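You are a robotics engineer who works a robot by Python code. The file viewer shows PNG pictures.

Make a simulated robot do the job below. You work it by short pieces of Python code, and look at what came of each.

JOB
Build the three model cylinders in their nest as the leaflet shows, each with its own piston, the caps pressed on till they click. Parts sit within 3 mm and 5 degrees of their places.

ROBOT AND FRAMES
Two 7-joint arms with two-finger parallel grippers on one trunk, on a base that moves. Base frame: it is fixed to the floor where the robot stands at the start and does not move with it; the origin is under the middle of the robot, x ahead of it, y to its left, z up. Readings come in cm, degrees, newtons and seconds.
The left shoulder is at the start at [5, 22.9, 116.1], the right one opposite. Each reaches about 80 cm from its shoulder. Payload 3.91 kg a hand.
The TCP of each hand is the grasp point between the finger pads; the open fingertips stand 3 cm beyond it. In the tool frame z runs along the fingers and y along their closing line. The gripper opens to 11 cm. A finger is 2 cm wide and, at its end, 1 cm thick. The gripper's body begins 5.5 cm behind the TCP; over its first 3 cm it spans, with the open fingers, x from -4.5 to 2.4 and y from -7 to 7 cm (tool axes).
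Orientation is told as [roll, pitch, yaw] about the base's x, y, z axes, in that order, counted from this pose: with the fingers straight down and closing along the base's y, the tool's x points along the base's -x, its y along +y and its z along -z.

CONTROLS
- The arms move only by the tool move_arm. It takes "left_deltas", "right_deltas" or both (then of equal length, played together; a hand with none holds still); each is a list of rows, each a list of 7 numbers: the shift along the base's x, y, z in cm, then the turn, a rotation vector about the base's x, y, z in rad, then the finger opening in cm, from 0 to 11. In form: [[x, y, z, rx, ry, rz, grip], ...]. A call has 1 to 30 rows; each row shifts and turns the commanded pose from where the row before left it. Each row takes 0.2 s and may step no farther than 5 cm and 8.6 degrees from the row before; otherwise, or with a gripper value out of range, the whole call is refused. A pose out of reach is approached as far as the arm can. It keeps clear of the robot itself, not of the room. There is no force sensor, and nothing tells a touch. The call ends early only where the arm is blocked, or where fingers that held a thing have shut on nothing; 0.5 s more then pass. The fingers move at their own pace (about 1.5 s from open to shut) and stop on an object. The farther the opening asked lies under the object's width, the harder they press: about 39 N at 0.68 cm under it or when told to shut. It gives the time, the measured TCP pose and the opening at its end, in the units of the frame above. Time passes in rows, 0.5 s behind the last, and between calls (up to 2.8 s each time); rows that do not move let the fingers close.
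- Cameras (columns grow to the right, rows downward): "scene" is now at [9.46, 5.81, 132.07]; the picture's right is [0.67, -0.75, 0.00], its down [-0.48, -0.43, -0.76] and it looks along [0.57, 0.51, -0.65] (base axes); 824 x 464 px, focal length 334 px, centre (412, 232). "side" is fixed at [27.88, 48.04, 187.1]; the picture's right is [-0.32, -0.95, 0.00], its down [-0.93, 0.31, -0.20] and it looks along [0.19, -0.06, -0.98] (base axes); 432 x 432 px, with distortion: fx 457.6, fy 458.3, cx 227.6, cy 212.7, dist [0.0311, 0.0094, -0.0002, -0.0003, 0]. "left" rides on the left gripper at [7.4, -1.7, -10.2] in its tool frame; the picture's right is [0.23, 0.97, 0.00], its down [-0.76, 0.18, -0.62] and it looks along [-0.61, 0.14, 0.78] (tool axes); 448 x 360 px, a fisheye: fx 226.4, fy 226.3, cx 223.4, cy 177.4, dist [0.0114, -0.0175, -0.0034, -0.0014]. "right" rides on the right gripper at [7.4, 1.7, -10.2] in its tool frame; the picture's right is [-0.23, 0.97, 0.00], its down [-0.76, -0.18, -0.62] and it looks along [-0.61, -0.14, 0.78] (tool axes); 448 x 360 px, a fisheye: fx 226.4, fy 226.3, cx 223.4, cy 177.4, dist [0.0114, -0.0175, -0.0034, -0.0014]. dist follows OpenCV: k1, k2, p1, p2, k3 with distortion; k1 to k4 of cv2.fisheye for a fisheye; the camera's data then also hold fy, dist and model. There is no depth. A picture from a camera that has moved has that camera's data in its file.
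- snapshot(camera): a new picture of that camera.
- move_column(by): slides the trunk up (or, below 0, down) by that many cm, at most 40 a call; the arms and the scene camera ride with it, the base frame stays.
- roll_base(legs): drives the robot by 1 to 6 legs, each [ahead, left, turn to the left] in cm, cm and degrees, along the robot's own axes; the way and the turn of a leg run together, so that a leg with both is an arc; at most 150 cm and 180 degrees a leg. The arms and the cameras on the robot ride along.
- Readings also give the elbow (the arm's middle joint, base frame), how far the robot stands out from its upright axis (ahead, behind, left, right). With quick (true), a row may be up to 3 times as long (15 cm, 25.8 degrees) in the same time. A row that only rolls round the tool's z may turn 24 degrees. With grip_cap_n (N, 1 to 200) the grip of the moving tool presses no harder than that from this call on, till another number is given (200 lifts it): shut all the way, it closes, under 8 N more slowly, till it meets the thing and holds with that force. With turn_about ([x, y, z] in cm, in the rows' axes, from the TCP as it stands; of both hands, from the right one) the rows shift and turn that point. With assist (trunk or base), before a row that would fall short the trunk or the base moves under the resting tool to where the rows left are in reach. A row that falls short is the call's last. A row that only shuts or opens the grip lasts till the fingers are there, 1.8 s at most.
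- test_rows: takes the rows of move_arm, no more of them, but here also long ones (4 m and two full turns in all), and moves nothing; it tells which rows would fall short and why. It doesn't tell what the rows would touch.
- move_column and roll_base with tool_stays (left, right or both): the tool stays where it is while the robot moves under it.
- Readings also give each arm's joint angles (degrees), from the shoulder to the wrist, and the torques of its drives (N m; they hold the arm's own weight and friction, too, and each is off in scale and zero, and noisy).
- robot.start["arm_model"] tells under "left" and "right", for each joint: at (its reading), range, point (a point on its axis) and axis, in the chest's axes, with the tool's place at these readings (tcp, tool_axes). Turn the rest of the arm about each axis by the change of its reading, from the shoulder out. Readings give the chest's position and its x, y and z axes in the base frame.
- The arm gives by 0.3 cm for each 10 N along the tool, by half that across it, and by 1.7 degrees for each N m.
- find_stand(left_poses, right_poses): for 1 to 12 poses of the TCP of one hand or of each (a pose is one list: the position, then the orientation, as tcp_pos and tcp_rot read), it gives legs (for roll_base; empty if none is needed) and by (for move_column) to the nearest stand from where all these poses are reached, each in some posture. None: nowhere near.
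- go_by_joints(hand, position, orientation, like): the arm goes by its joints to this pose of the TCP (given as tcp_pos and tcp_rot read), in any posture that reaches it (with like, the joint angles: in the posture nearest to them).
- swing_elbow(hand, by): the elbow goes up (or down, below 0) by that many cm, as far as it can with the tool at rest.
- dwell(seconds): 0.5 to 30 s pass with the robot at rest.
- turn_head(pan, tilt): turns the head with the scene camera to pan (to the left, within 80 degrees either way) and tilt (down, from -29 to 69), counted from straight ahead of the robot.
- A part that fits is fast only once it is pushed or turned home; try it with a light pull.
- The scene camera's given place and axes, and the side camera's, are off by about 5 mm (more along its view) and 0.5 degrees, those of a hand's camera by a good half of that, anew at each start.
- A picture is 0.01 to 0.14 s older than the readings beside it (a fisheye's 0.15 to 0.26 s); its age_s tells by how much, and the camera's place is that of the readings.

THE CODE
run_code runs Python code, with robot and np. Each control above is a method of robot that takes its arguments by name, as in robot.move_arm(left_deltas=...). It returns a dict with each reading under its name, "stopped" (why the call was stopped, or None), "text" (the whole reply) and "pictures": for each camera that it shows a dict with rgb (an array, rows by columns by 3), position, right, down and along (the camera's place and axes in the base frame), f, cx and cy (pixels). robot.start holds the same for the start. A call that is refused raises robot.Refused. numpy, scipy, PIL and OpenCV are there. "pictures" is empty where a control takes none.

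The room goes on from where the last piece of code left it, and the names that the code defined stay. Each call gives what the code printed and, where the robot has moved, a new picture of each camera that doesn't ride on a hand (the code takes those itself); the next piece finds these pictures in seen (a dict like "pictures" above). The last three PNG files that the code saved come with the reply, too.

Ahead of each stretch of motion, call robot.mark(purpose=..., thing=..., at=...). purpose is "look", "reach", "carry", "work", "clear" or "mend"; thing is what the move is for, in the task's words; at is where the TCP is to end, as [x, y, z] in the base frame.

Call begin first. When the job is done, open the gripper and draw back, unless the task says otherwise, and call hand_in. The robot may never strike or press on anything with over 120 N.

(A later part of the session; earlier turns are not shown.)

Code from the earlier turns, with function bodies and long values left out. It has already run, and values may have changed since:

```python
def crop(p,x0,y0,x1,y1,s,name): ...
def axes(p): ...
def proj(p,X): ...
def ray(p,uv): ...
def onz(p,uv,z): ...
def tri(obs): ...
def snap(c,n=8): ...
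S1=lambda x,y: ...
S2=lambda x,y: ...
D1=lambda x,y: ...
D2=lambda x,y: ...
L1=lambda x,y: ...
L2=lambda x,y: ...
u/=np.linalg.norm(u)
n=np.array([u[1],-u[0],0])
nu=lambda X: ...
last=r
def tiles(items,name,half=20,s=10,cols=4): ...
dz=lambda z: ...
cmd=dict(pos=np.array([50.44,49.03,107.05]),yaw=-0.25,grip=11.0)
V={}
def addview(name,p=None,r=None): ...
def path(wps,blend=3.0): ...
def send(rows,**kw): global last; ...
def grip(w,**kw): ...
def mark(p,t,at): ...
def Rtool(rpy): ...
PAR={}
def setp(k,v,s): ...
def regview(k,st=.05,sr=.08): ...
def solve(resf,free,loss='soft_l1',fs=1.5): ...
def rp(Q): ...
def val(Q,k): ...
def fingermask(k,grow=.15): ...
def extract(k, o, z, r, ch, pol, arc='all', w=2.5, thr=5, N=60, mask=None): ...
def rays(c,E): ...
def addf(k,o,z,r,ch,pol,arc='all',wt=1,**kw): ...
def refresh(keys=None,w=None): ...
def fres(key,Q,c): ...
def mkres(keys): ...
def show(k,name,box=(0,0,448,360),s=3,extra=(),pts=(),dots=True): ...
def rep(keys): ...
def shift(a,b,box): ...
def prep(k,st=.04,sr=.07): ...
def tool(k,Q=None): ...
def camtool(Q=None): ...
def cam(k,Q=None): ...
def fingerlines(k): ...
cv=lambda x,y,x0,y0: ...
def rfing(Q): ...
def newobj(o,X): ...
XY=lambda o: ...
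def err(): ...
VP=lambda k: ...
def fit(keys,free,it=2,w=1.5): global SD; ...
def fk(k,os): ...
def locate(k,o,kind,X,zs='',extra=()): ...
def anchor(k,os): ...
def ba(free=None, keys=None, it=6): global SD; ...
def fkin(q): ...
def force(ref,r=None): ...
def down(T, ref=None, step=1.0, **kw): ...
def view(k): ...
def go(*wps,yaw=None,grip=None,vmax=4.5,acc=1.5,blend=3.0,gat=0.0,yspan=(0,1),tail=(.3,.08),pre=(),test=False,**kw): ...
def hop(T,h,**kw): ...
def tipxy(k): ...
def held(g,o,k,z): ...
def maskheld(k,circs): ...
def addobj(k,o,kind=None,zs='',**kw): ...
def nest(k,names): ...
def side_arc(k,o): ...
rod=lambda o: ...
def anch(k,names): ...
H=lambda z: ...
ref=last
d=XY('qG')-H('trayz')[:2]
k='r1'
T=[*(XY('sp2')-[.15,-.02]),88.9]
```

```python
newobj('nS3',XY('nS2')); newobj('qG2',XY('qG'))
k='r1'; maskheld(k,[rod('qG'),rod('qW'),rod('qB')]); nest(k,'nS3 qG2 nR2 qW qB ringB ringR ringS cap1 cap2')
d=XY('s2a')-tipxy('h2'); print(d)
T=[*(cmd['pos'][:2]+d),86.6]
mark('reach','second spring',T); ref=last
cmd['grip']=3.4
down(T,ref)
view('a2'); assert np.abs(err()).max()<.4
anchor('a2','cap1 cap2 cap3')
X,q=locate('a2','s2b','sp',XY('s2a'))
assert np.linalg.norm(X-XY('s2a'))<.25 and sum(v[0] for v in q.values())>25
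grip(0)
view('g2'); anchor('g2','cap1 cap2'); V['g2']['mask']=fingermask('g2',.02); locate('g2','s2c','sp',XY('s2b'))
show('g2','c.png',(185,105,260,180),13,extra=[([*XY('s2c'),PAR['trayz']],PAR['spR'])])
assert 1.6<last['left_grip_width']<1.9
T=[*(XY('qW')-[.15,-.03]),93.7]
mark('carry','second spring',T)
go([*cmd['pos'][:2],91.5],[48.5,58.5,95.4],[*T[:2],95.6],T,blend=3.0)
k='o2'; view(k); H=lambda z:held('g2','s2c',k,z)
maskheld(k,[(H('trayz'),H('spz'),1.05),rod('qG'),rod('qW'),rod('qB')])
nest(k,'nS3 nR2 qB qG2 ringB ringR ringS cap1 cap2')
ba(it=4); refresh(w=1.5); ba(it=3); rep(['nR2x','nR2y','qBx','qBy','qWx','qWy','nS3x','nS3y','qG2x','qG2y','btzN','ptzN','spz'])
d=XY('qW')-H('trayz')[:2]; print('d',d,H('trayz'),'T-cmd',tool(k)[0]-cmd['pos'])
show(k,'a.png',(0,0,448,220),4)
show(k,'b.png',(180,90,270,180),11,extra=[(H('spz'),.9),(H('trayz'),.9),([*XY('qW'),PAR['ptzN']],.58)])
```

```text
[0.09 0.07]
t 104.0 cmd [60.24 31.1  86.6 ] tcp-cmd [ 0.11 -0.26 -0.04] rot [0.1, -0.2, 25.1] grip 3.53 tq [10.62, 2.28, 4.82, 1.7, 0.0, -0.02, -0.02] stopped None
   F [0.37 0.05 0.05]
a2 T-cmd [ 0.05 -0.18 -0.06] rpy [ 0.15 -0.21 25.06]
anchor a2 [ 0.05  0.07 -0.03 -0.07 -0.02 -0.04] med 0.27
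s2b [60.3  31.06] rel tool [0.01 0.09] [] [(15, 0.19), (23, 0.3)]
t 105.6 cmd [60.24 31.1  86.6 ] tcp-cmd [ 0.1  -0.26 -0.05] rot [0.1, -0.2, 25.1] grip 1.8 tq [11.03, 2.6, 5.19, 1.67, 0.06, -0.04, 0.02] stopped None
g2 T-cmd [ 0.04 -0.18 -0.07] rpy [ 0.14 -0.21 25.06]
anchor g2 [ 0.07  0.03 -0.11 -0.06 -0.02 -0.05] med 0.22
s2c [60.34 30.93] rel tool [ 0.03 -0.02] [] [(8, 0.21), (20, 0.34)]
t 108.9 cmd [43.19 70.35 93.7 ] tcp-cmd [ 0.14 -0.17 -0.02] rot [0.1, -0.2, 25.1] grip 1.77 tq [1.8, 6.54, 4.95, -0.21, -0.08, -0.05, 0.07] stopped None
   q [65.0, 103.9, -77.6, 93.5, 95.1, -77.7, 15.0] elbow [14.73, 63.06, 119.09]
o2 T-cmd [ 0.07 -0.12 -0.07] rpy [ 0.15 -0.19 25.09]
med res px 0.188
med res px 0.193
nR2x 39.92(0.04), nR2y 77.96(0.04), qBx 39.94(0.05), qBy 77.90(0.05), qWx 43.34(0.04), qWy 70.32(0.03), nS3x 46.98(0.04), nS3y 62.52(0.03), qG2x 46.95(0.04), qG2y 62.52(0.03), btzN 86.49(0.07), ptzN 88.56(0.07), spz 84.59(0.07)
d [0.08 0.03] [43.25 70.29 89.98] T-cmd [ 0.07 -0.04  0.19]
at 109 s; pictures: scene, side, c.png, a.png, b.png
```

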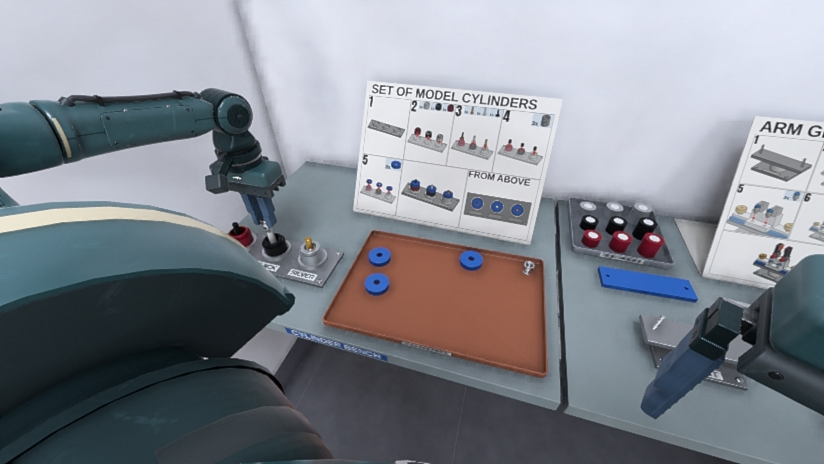

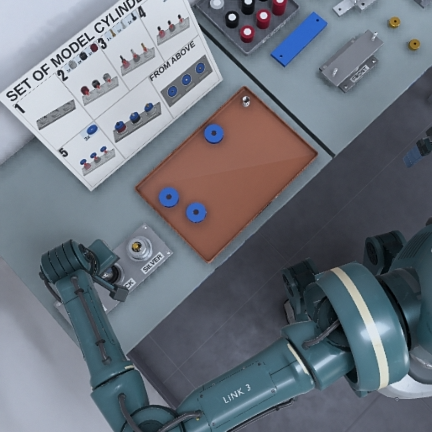

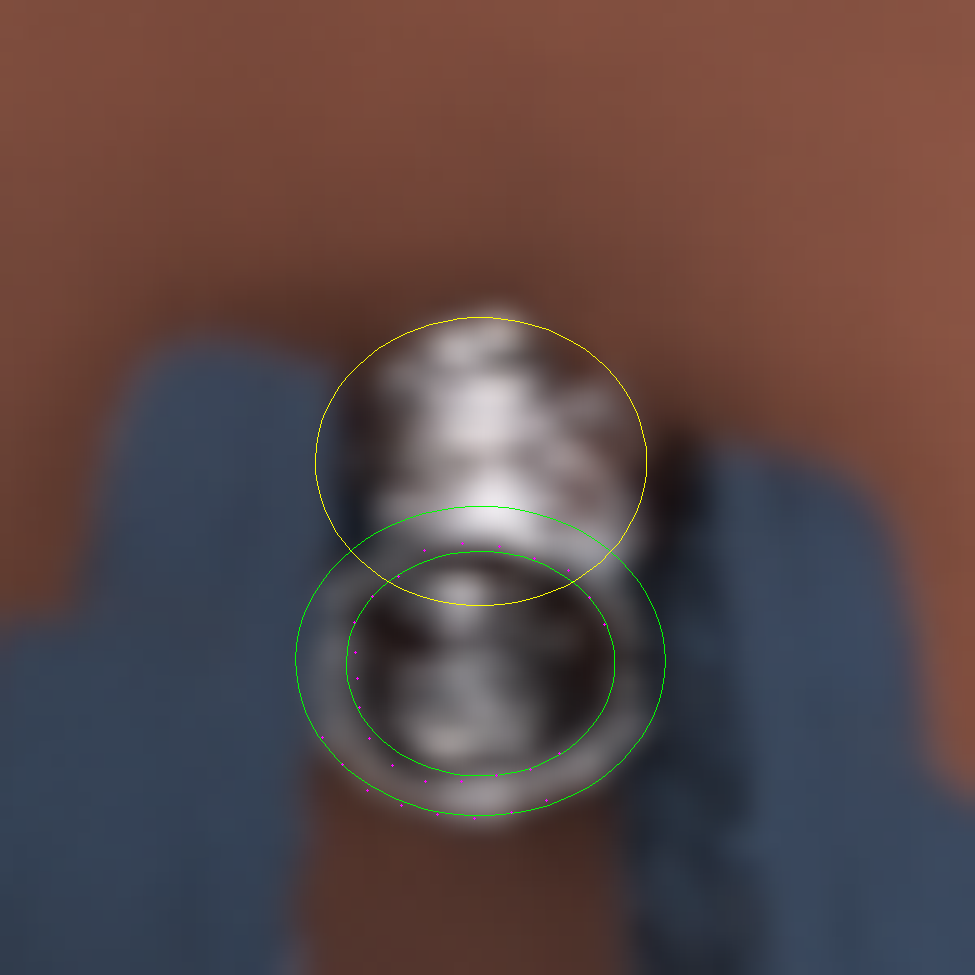

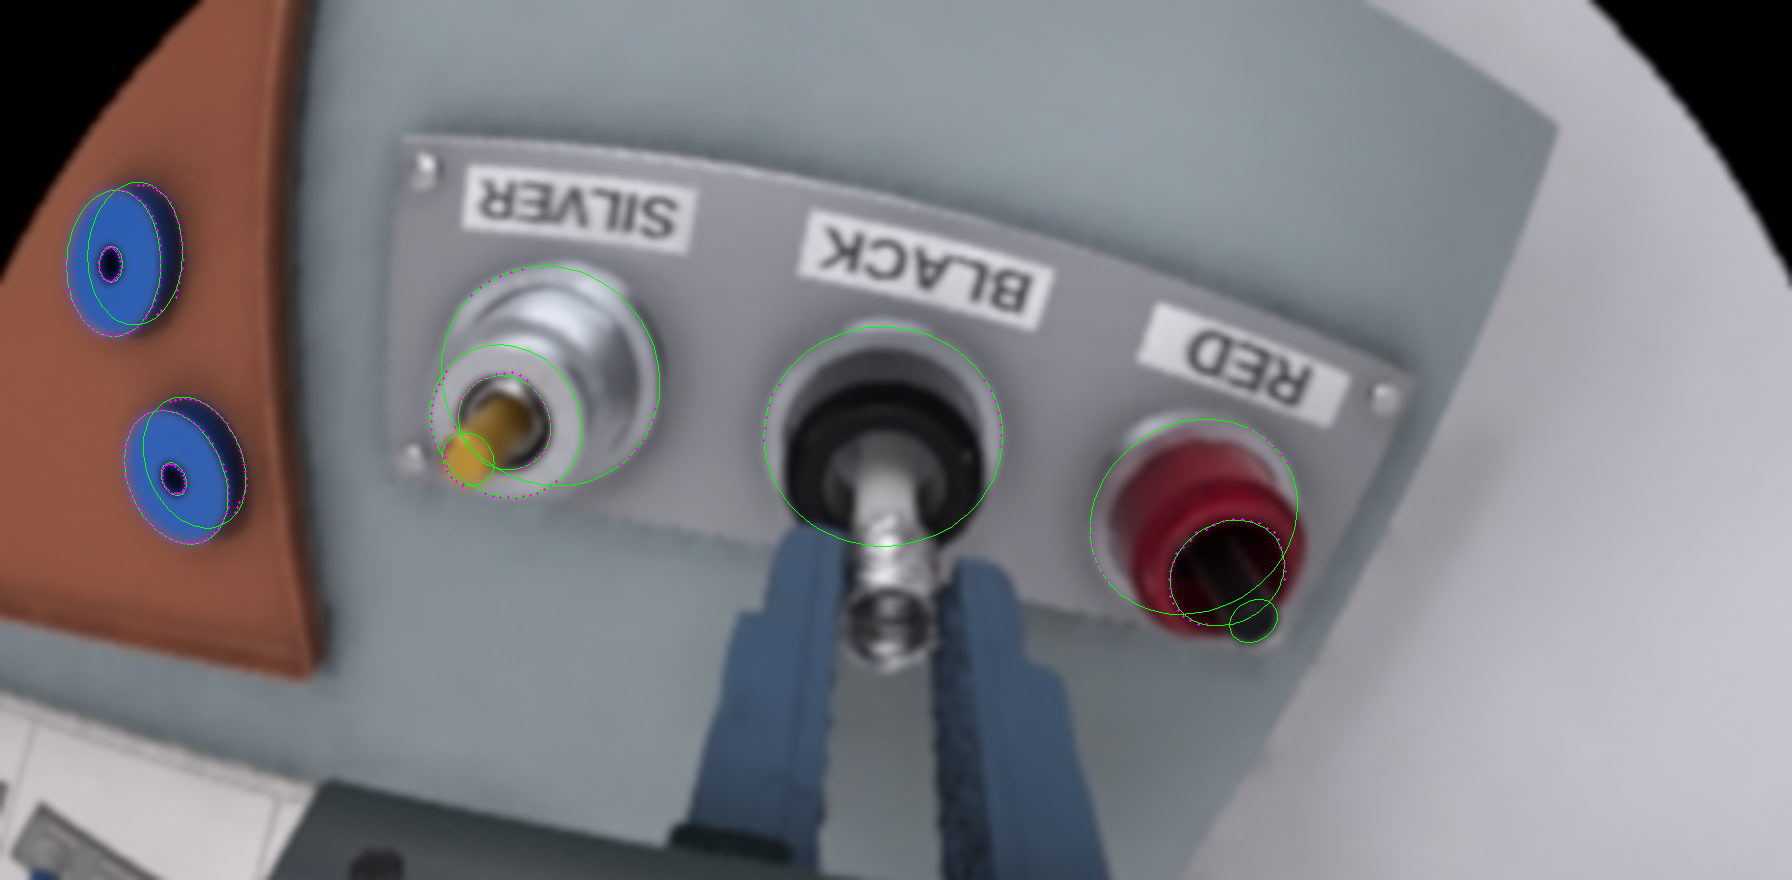

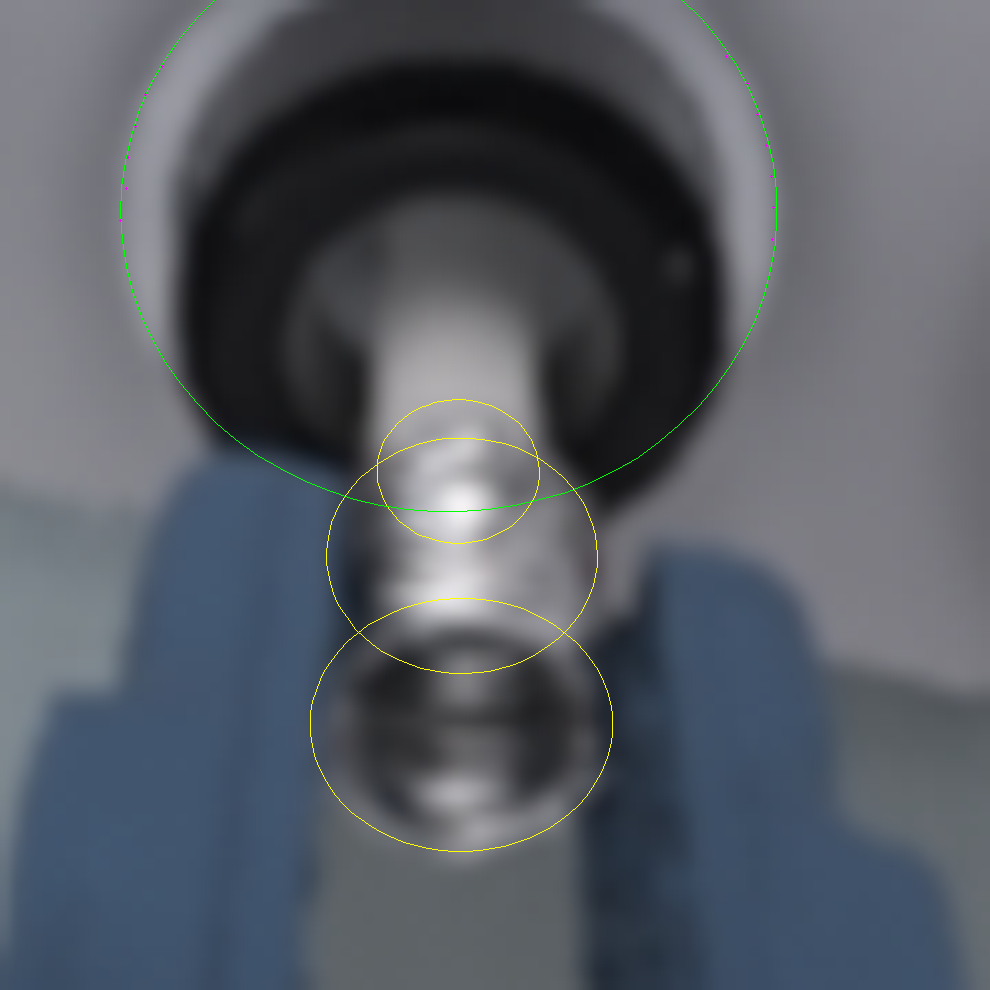

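```python
ref=last
T=np.r_[cmd['pos'][:2]+[.07,.02],89.85]
mark('carry','second spring',T)
down([*T[:2],92.05],ref,step=.7)
k='i2'; view(k); maskheld(k,[(H('trayz'),H('spz'),1.05),rod('qG'),rod('qW'),rod('qB')]); anch(k,'nS3 nR2 qG2 ringB ringR ringS cap1 cap2'); d=XY('qW')-H('trayz')[:2]; print(H('trayz'),d)
if err()[2]<.15 and force(ref)[2]<3.5:
    T[:2]+=np.clip(.5*d,-.05,.05)
    down(T,ref,step=1.0)
    k='s2'; view(k); maskheld(k,[(H('trayz'),H('spz'),1.05),rod('qG'),rod('qW'),rod('qB')]); anch(k,'nS3 nR2 qG2 ringB ringR ringS cap1 cap2'); print(H('trayz'))
show(k,'b.png',(170,80,280,190),9,extra=[(H('spz'),.9),([*XY('nB'),PAR['btzN']],PAR['bBr']),([*XY('qW'),PAR['ptzN']],.58)])
```

```text
t 110.1 cmd [43.26 70.37 92.05] tcp-cmd [-0.11 -0.07 -0.2 ] rot [0.1, -0.2, 25.1] grip 1.77 tq [1.8, 6.26, 5.07, -0.73, 0.04, -0.05, -0.06] stopped None
   F [-0.08  0.26 -0.31]
i2 T-cmd [-0.13 -0.05 -0.2 ] rpy [ 0.11 -0.19 25.12]
   tool-cmd [-0.01 -0.14 -0.08]
[43.24 70.21 88.06] [0.09 0.1 ]
t 111.2 cmd [43.31 70.42 89.85] tcp-cmd [ 0.   -0.19 -0.07] rot [0.1, -0.2, 25.1] grip 1.77 tq [2.4, 6.92, 4.96, -0.99, -0.03, -0.02, -0.02] stopped None
   F [-0.04 -0.22 -0.72]
s2 T-cmd [-0.02 -0.18 -0.13] rpy [ 0.15 -0.14 25.09]
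   tool-cmd [ 0.05 -0.17 -0.09]
[43.35 70.23 85.85]
at 111 s; pictures: scene, side, b.png
```

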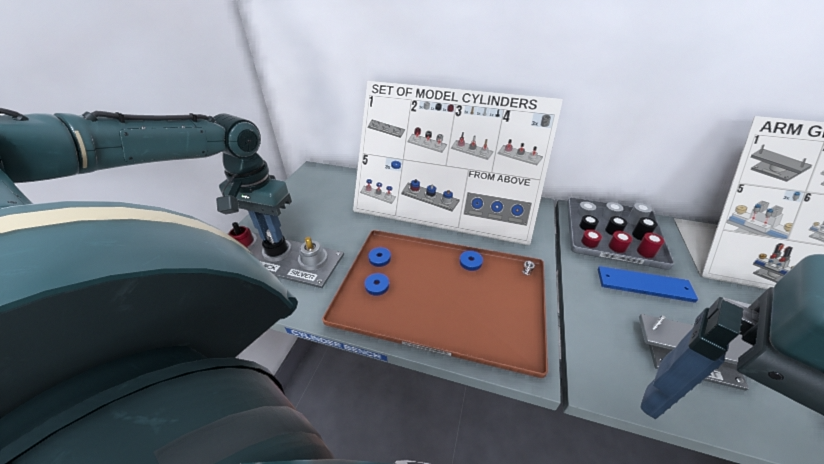

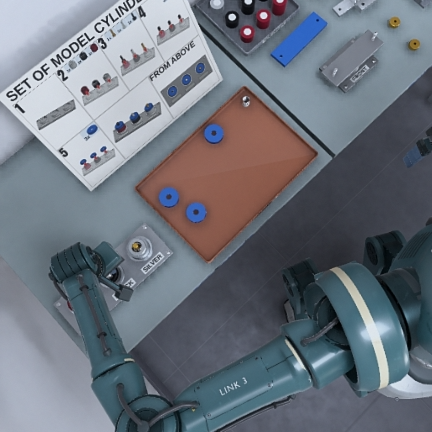

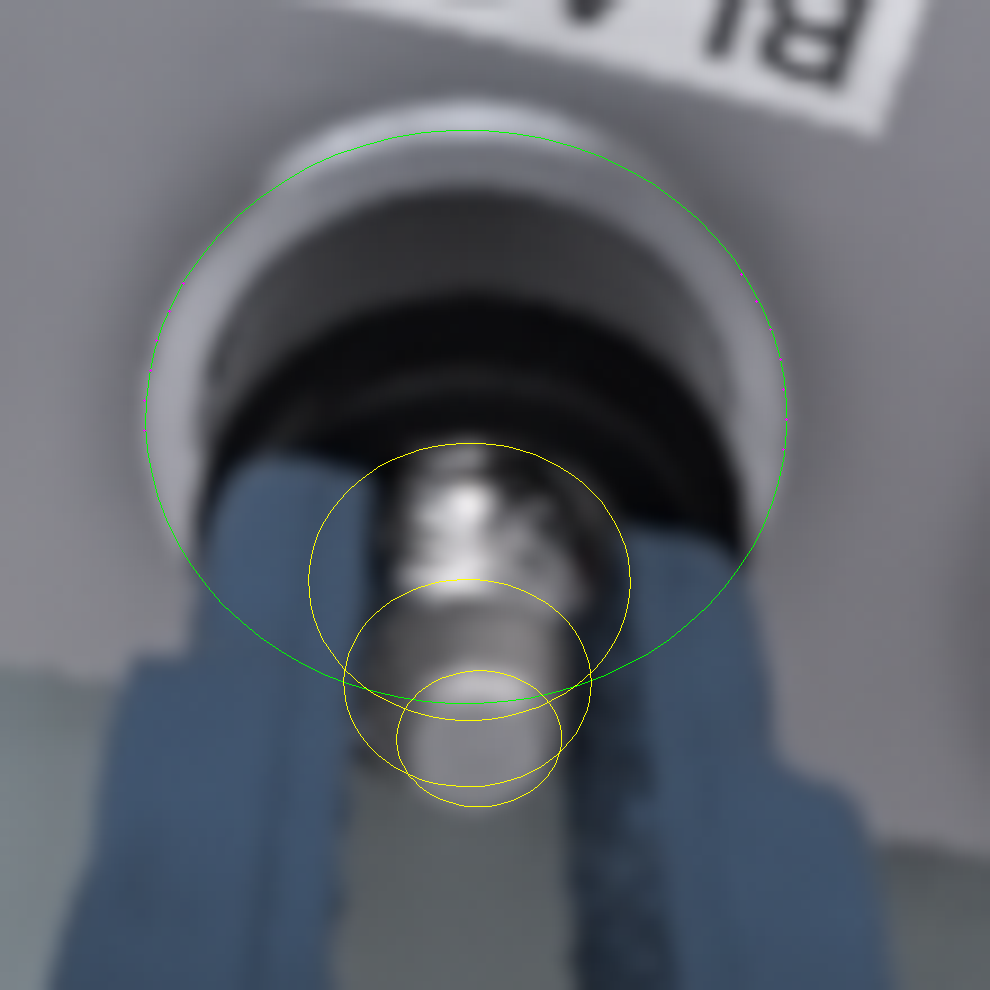

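```python
Xc,r_=tri([(cam('hB'),np.array([627,772])/4),(cam('hG'),np.array([327,698])/4),(cam('hK'),np.array([227,770])/4),(cam('hS'),np.array([64/4+20,528/4]))]); print('corner',nu(Xc),r_,'sp3',nu(np.r_[XY('sp3'),0]))
print('rim',[nu(onz(cam('hB'),np.array(p)/4,Xc[2])) for p in [(634,560),(646,560),(655,280),(668,280)]])
mark('clear','second spring',cmd['pos'])
grip(3.6)
k='r2'; view(k); show(k,'c.png',(170,80,280,190),9)
T=[*(XY('sp3')-[.1,-.08]),88.9]
mark('reach','third spring',T)
go([*cmd['pos'][:2],94.4],[*T[:2],92.3],T,blend=2.5,grip=3.0,gat=.3)
view('h3'); anchor('h3','cap1 cap2 cap3'); locate('h3','s3a','sp',XY('sp3')); print(XY('sp3'))
show('h3','a.png',(0,0,448,220),4)
show('h3','b.png',(170,85,270,175),10,extra=[([*XY('s3a'),PAR['trayz']],PAR['spR'])],pts=[np.array([np.r_[XY('s3a'),Xc[2]]+a*n+b*u for a,b in [(1,-1.5),(1,-2.5),(-1,-2.5),(-1,-1.5),(1,-1.5)]])])
```

```text
corner [80.95 -7.86 83.28] [array([-0.5,  1. ]), array([ 0.2, -1. ]), array([0.4, 0.4]), array([-0.2, -0.4])] sp3 [77.69 -5.1   0.  ]
rim [array([74.19, -7.99, 83.28]), array([74.14, -7.71, 83.28]), array([67.76, -8.24, 83.28]), array([67.72, -7.98, 83.28])]
t 112.0 cmd [43.31 70.42 89.85] tcp-cmd [ 0.   -0.18 -0.08] rot [0.1, -0.2, 25.1] grip 3.58 tq [3.0, 7.11, 5.36, -0.46, -0.01, -0.09, 0.03] stopped None
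r2 T-cmd [-0.02 -0.18 -0.14] rpy [ 0.15 -0.14 25.09]
t 115.7 cmd [72.64 27.85 88.9 ] tcp-cmd [ 0.13  0.02 -0.06] rot [0.0, 0.0, 25.1] grip 3.16 tq [14.69, 1.15, 4.59, 1.8, 0.03, 0.0, 0.07] stopped None
   q [74.1, 25.2, -76.1, 62.5, 74.1, -89.4, 61.0] elbow [47.36, 44.02, 108.54]
h3 T-cmd [ 0.12 -0.01 -0.09] rpy [-0.02 -0.06 25.12]
anchor h3 [-0.   -0.01  0.17  0.02  0.02 -0.01] med 0.175
s3a [72.78 27.73] rel tool [ 0.03 -0.1 ] [] [(15, 0.31), (23, 0.28)]
[72.74 27.77]
at 116 s; pictures: scene, side, c.png, a.png, b.png
```

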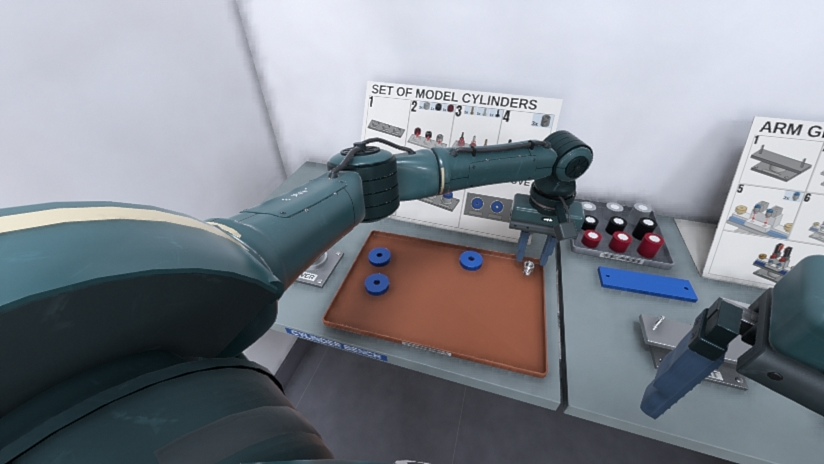

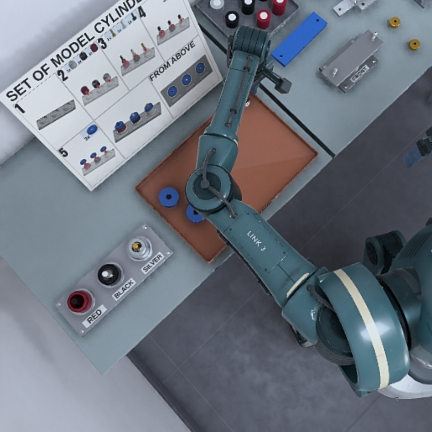

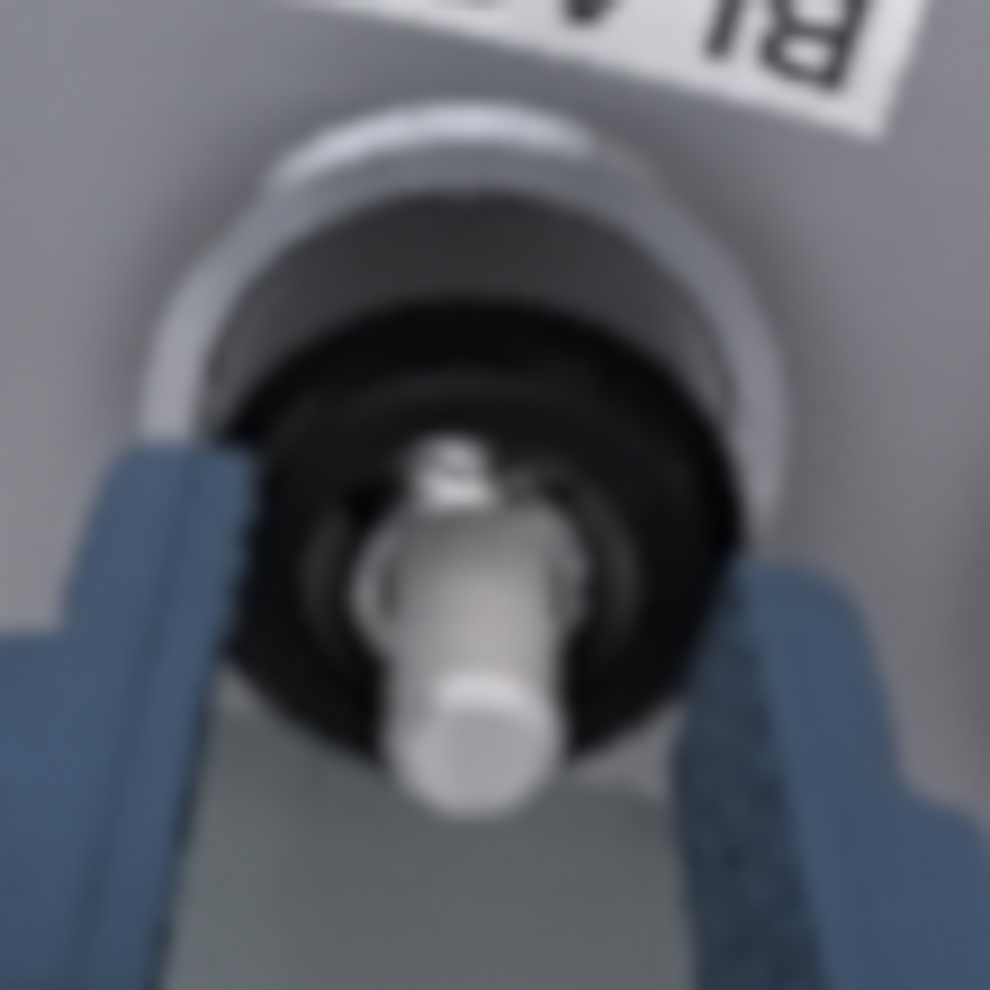

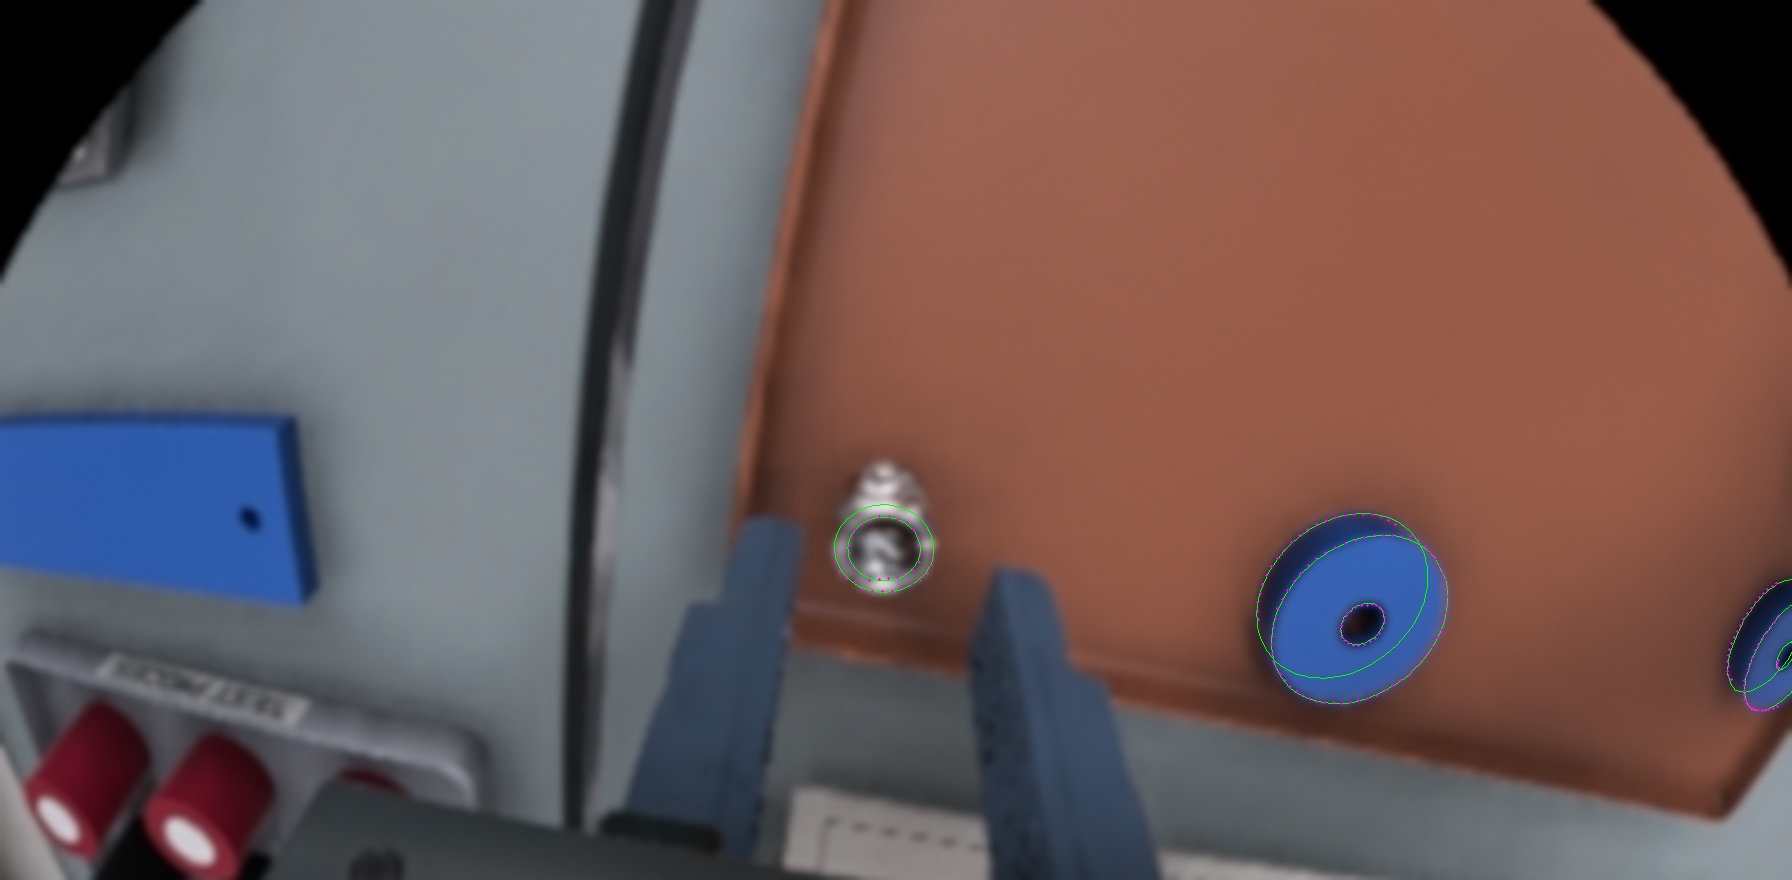

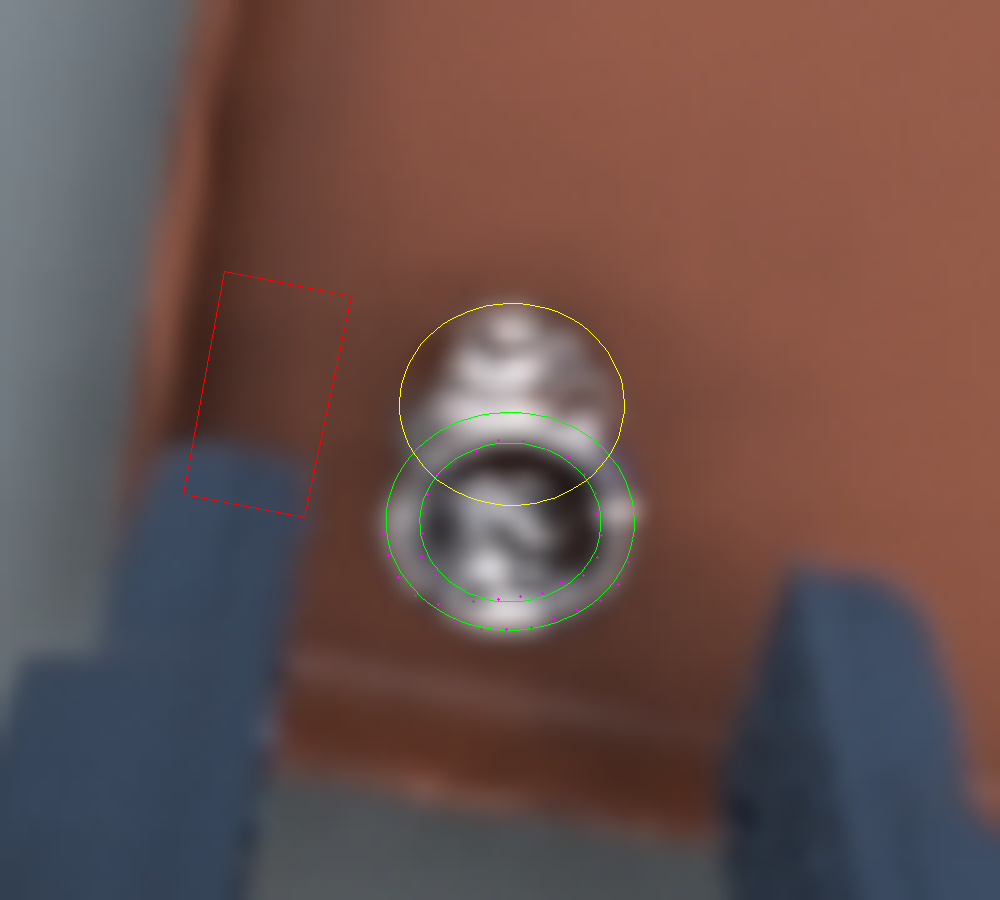

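```python
newobj('qW2',XY('qW')-[0,.05]); newobj('nB3',XY('nB'))
_nest=nest
def nest(k,names):
    for o in names.split():
        if o[:2]=='nB':
            addf(k,o,'bszN','bRb','L',1,lambda D,k=k,o=o:D[:,:2]@(cam(k)['position'][:2]-XY(o))>-1.0,thr=4)
        else: _nest(k,o)
setp('bszN',PAR['btzN']-.62,.1); setp('bRb',2.28,.05)
k='r2'; maskheld(k,[rod('qG'),rod('qW'),rod('qB')]); nest(k,'nS3 qG2 nR2 qW2 nB3 qB ringB ringR ringS cap1 cap2')
nest('o2','nB'); nest('oW','nB'); nest('o1','nB'); nest('oK','nB'); nest('oR','nB')
d=XY('s3a')-tipxy('h3'); print(d)
T=[*(cmd['pos'][:2]+d),86.65]
mark('reach','third spring',T); ref=last
cmd['grip']=2.7
down(T,ref)
view('a3'); assert np.abs(err()).max()<.3
anchor('a3','cap2 cap3')
X,q=locate('a3','s3b','sp',XY('s3a'))
assert np.linalg.norm(X-XY('s3a'))<.25 and sum(v[0] for v in q.values())>25
grip(0)
view('g3'); anchor('g3','cap3'); V['g3']['mask']=fingermask('g3',.02); locate('g3','s3c','sp',XY('s3b'))
show('g3','c.png',(185,105,260,180),13,extra=[([*XY('s3c'),PAR['trayz']],PAR['spR'])])
assert 1.6<last['left_grip_width']<1.9
T=[*(XY('qB')-[.07,-.1]),93.7]
mark('carry','third spring',T)
go([*cmd['pos'][:2],91.5],[50,62,95.4],[*T[:2],95.6],T,blend=3.0)
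k='o3'; view(k); H=lambda z:held('g3','s3c',k,z)
maskheld(k,[(H('trayz'),H('spz'),1.05),rod('qG'),rod('qW'),rod('qB')])
nest(k,'nS3 nR2 nB3 qW2 qG2 ringB ringR ringS')
ba(it=4); refresh(w=1.5); ba(it=3); rep(['nR2x','nR2y','qBx','qBy','qW2x','qW2y','nB3x','nB3y','nS3x','nS3y','qG2x','qG2y','btzN','bszN','ptzN','spz'])
d=XY('qB')-H('trayz')[:2]; print('d',d,H('trayz'),'T-cmd',tool(k)[0]-cmd['pos'])
show(k,'a.png',(0,0,448,220),4)
show(k,'b.png',(180,90,270,180),11,extra=[(H('spz'),.9),(H('trayz'),.9),([*XY('qB'),PAR['ptzN']],.58)])
```

```text
[ 0.   -0.08]
t 116.7 cmd [72.64 27.77 86.65] tcp-cmd [ 0.27  0.03 -0.19] rot [0.0, 0.0, 25.1] grip 2.77 tq [14.61, 0.67, 4.41, 1.68, 0.0, -0.02, -0.02] stopped None
   F [-0.01 -0.04  0.38]
a3 T-cmd [ 0.21 -0.   -0.18] rpy [-0.05 -0.   25.06]
anchor a3 [-0.1  -0.03  0.09  0.01  0.02  0.03] med 0.21999999999999997
s3b [72.75 27.77] rel tool [-0.02  0.03] [] [(13, 0.27), (24, 0.44)]
t 117.9 cmd [72.64 27.77 86.65] tcp-cmd [ 0.27  0.02 -0.2 ] rot [0.0, 0.0, 25.1] grip 1.73 tq [14.68, 1.43, 4.67, 1.96, 0.02, -0.04, 0.0] stopped None
g3 T-cmd [ 0.21 -0.01 -0.18] rpy [-0.05 -0.   25.05]
anchor g3 [-0.05 -0.01 -0.05 -0.   -0.    0.01] med 0.1
s3c [72.8  27.71] rel tool [ 0.01 -0.03] [] [(7, 0.13), (13, 0.61)]
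t 122.2 cmd [39.87 78.   93.7 ] tcp-cmd [ 0.12 -0.06 -0.17] rot [0.0, 0.0, 25.1] grip 1.73 tq [1.5, 7.57, 5.25, -0.65, 0.1, -0.03, 0.0] stopped None
   q [65.0, 104.0, -79.8, 77.7, 99.0, -77.5, -1.4] elbow [14.66, 63.17, 118.92]
o3 T-cmd [ 0.08 -0.05 -0.17] rpy [-0.02 -0.02 25.09]
med res px 0.188
med res px 0.192
nR2x 39.88(0.03), nR2y 77.95(0.03), qBx 39.90(0.04), qBy 77.90(0.04), qW2x 43.30(0.04), qW2y 70.27(0.03), nB3x 43.34(0.04), nB3y 70.27(0.03), nS3x 46.96(0.03), nS3y 62.52(0.03), qG2x 46.93(0.04), qG2y 62.51(0.03), btzN 86.49(0.06), bszN 85.84(0.06), ptzN 88.57(0.06), spz 84.60(0.06)
d [-0.12 -0.01] [40.02 77.91 89.74] T-cmd [ 0.14 -0.05 -0.07]
at 122 s; pictures: scene, side, c.png, a.png, b.png
```

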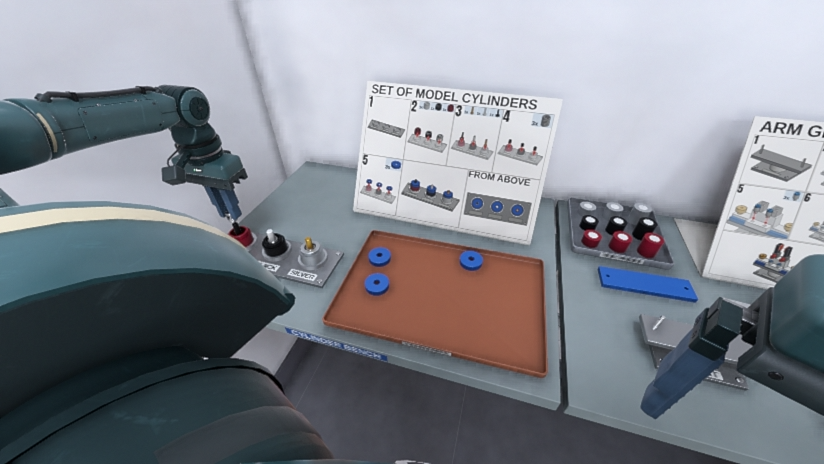

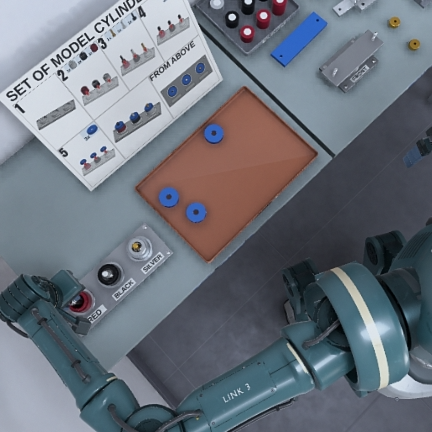

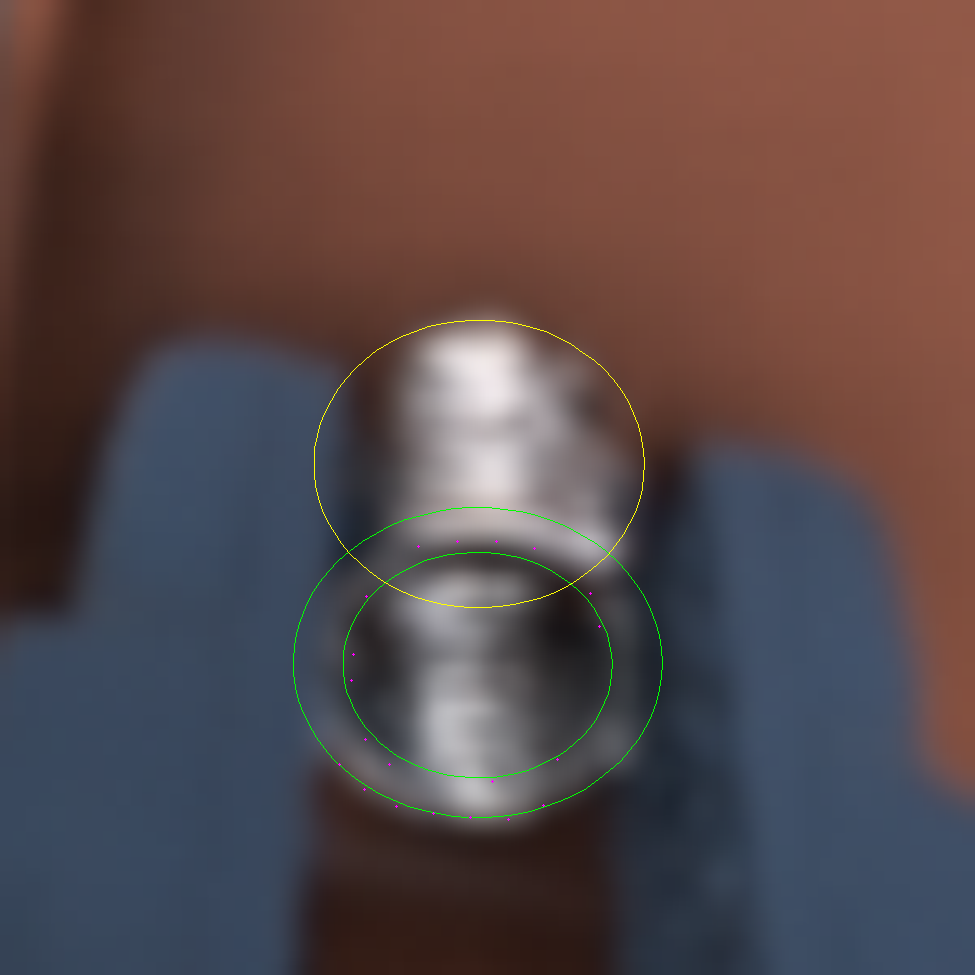

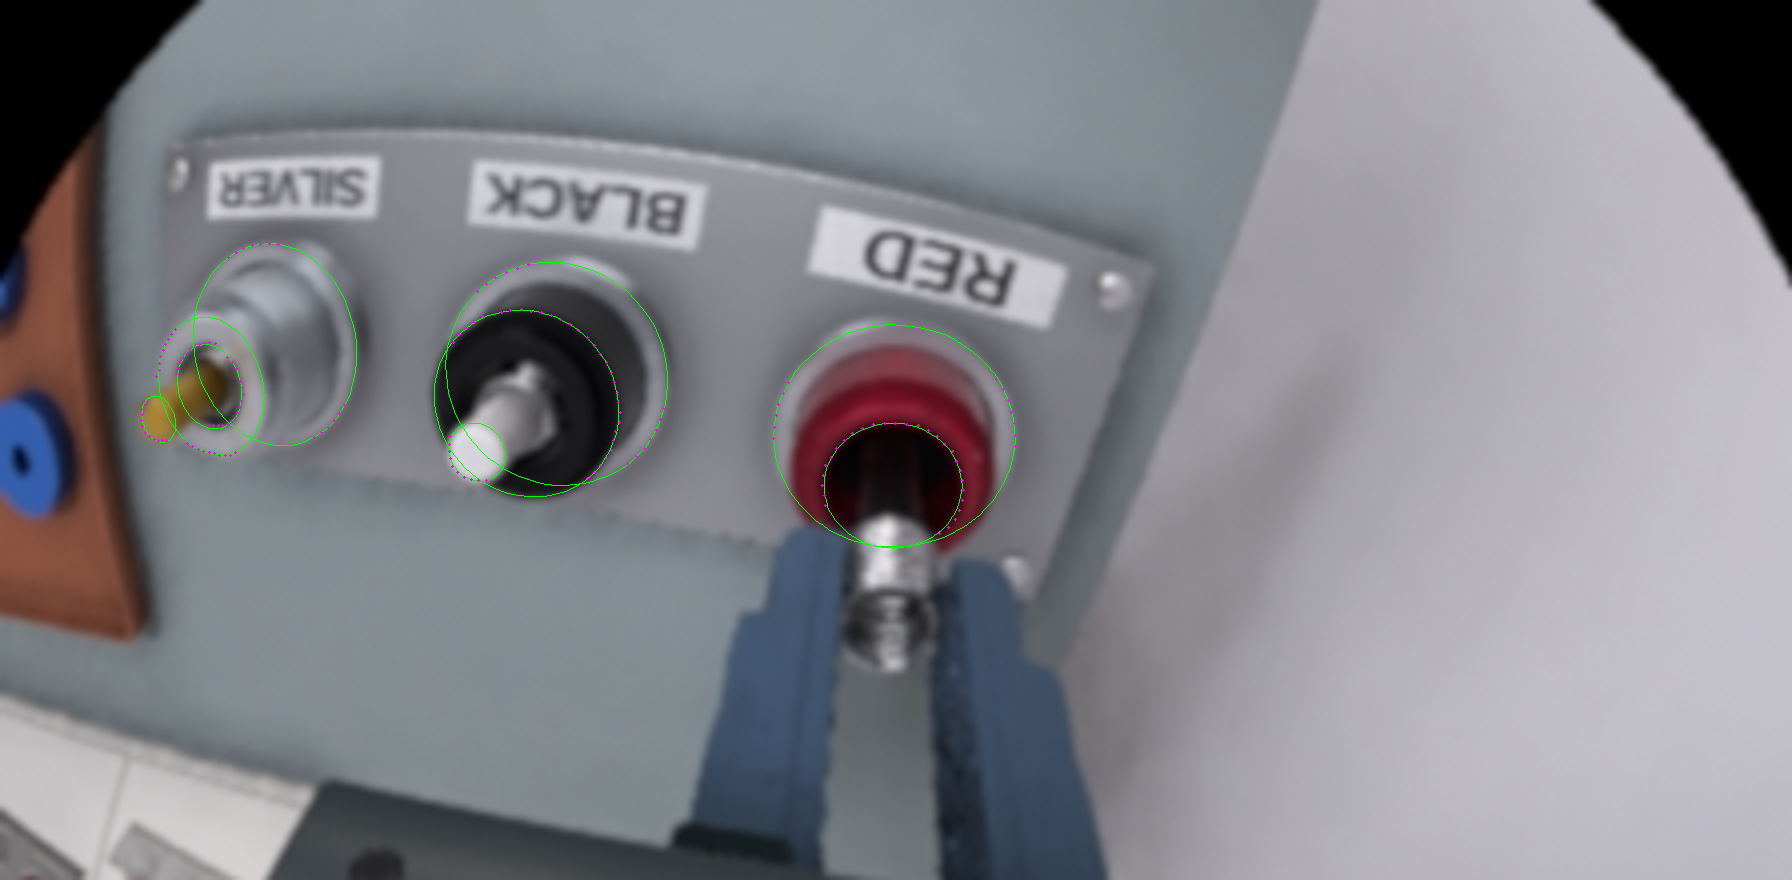

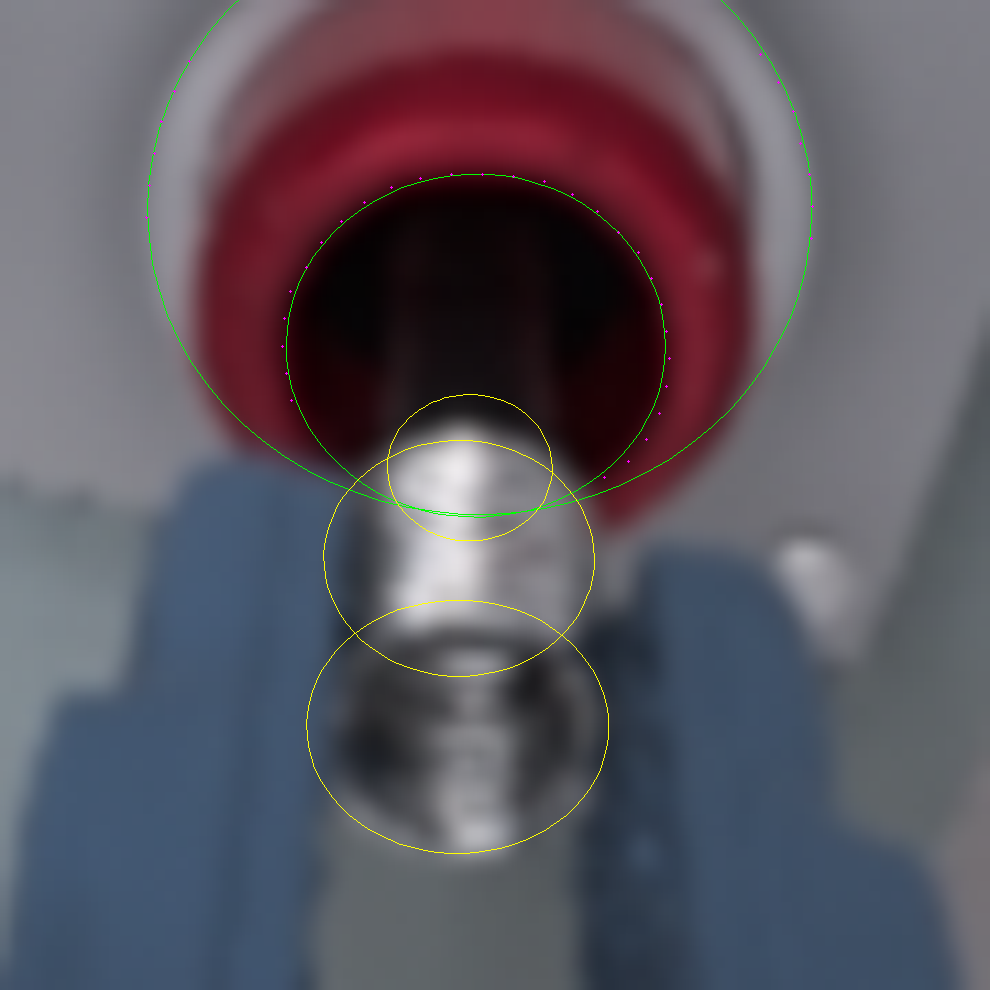

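```python
ref=last
T=np.r_[cmd['pos'][:2]+[-.08,.01],89.87]
mark('carry','third spring',T)
down([*T[:2],92.05],ref,step=.7)
k='i3'; view(k); maskheld(k,[(H('trayz'),H('spz'),1.05),rod('qG'),rod('qW'),rod('qB')]); anch(k,'nS3 nR2 nB3 qW2 qG2 ringB ringR ringS'); d=XY('qB')-H('trayz')[:2]; print(H('trayz'),d)
if err()[2]<.15 and force(ref)[2]<3.5:
    T[:2]+=np.clip(.5*(d+[-.02,.05]),-.05,.05)
    down(T,ref,step=1.0)
    k='s3'; view(k); maskheld(k,[(H('trayz'),H('spz'),1.05),rod('qG'),rod('qW'),rod('qB')]); anch(k,'nS3 nB3 qW2 qG2 ringB ringR ringS'); print(H('trayz'))
show(k,'b.png',(170,80,280,190),9,extra=[(H('spz'),.9),([*XY('nR2'),PAR['btzN']],PAR['bRr']),([*XY('qB'),PAR['ptzN']],.58)])
print(nu(np.r_[XY('cap2'),0]),nu(np.r_[XY('cap1'),0]),nu(np.r_[XY('cap3'),0]),[nu(onz(cam('o1'),np.array(p)/4,83.3)) for p in [(545,500),(552,250),(540,725)]])
rep(['capz','capR','capr','trayz','pGr','pBr','pWr','bN'])
```

```text
t 123.3 cmd [39.79 78.01 92.05] tcp-cmd [ 0.1  -0.06 -0.2 ] rot [0.0, 0.0, 25.1] grip 1.73 tq [1.59, 7.51, 5.21, -0.76, -0.07, -0.03, 0.07] stopped None
   F [ 0.22 -0.6   0.15]
i3 T-cmd [ 0.14 -0.03 -0.21] rpy [-0.02 -0.01 25.11]
   tool-cmd [ 0.07 -0.04 -0.13]
[39.87 77.93 88.03] [ 0.03 -0.03]
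t 124.4 cmd [39.79 78.02 89.87] tcp-cmd [ 0.13 -0.03 -0.17] rot [0.0, 0.0, 25.1] grip 1.73 tq [1.96, 7.62, 4.86, -1.26, 0.02, -0.01, 0.0] stopped None
   F [ 0.17 -0.59  0.48]
s3 T-cmd [ 0.08  0.01 -0.17] rpy [ 0.   -0.   25.11]
   tool-cmd [ 0.07 -0.09 -0.16]
[39.87 77.89 85.82]
[73.08 24.35  0.  ] [66.05 22.26  0.  ] [77.24  6.02  0.  ] [array([72.18, 28.8 , 83.3 ]), array([65.46, 28.49, 83.3 ]), array([80.12, 28.69, 83.3 ])]
capz 83.57(0.06), capR 2.32(0.00), capr 0.57(0.00), trayz 82.52(0.06), pGr 0.58(0.00), pBr 0.57(0.01), pWr 0.63(0.01), bN 1.83(0.00)
at 124 s; pictures: scene, side, b.png
```

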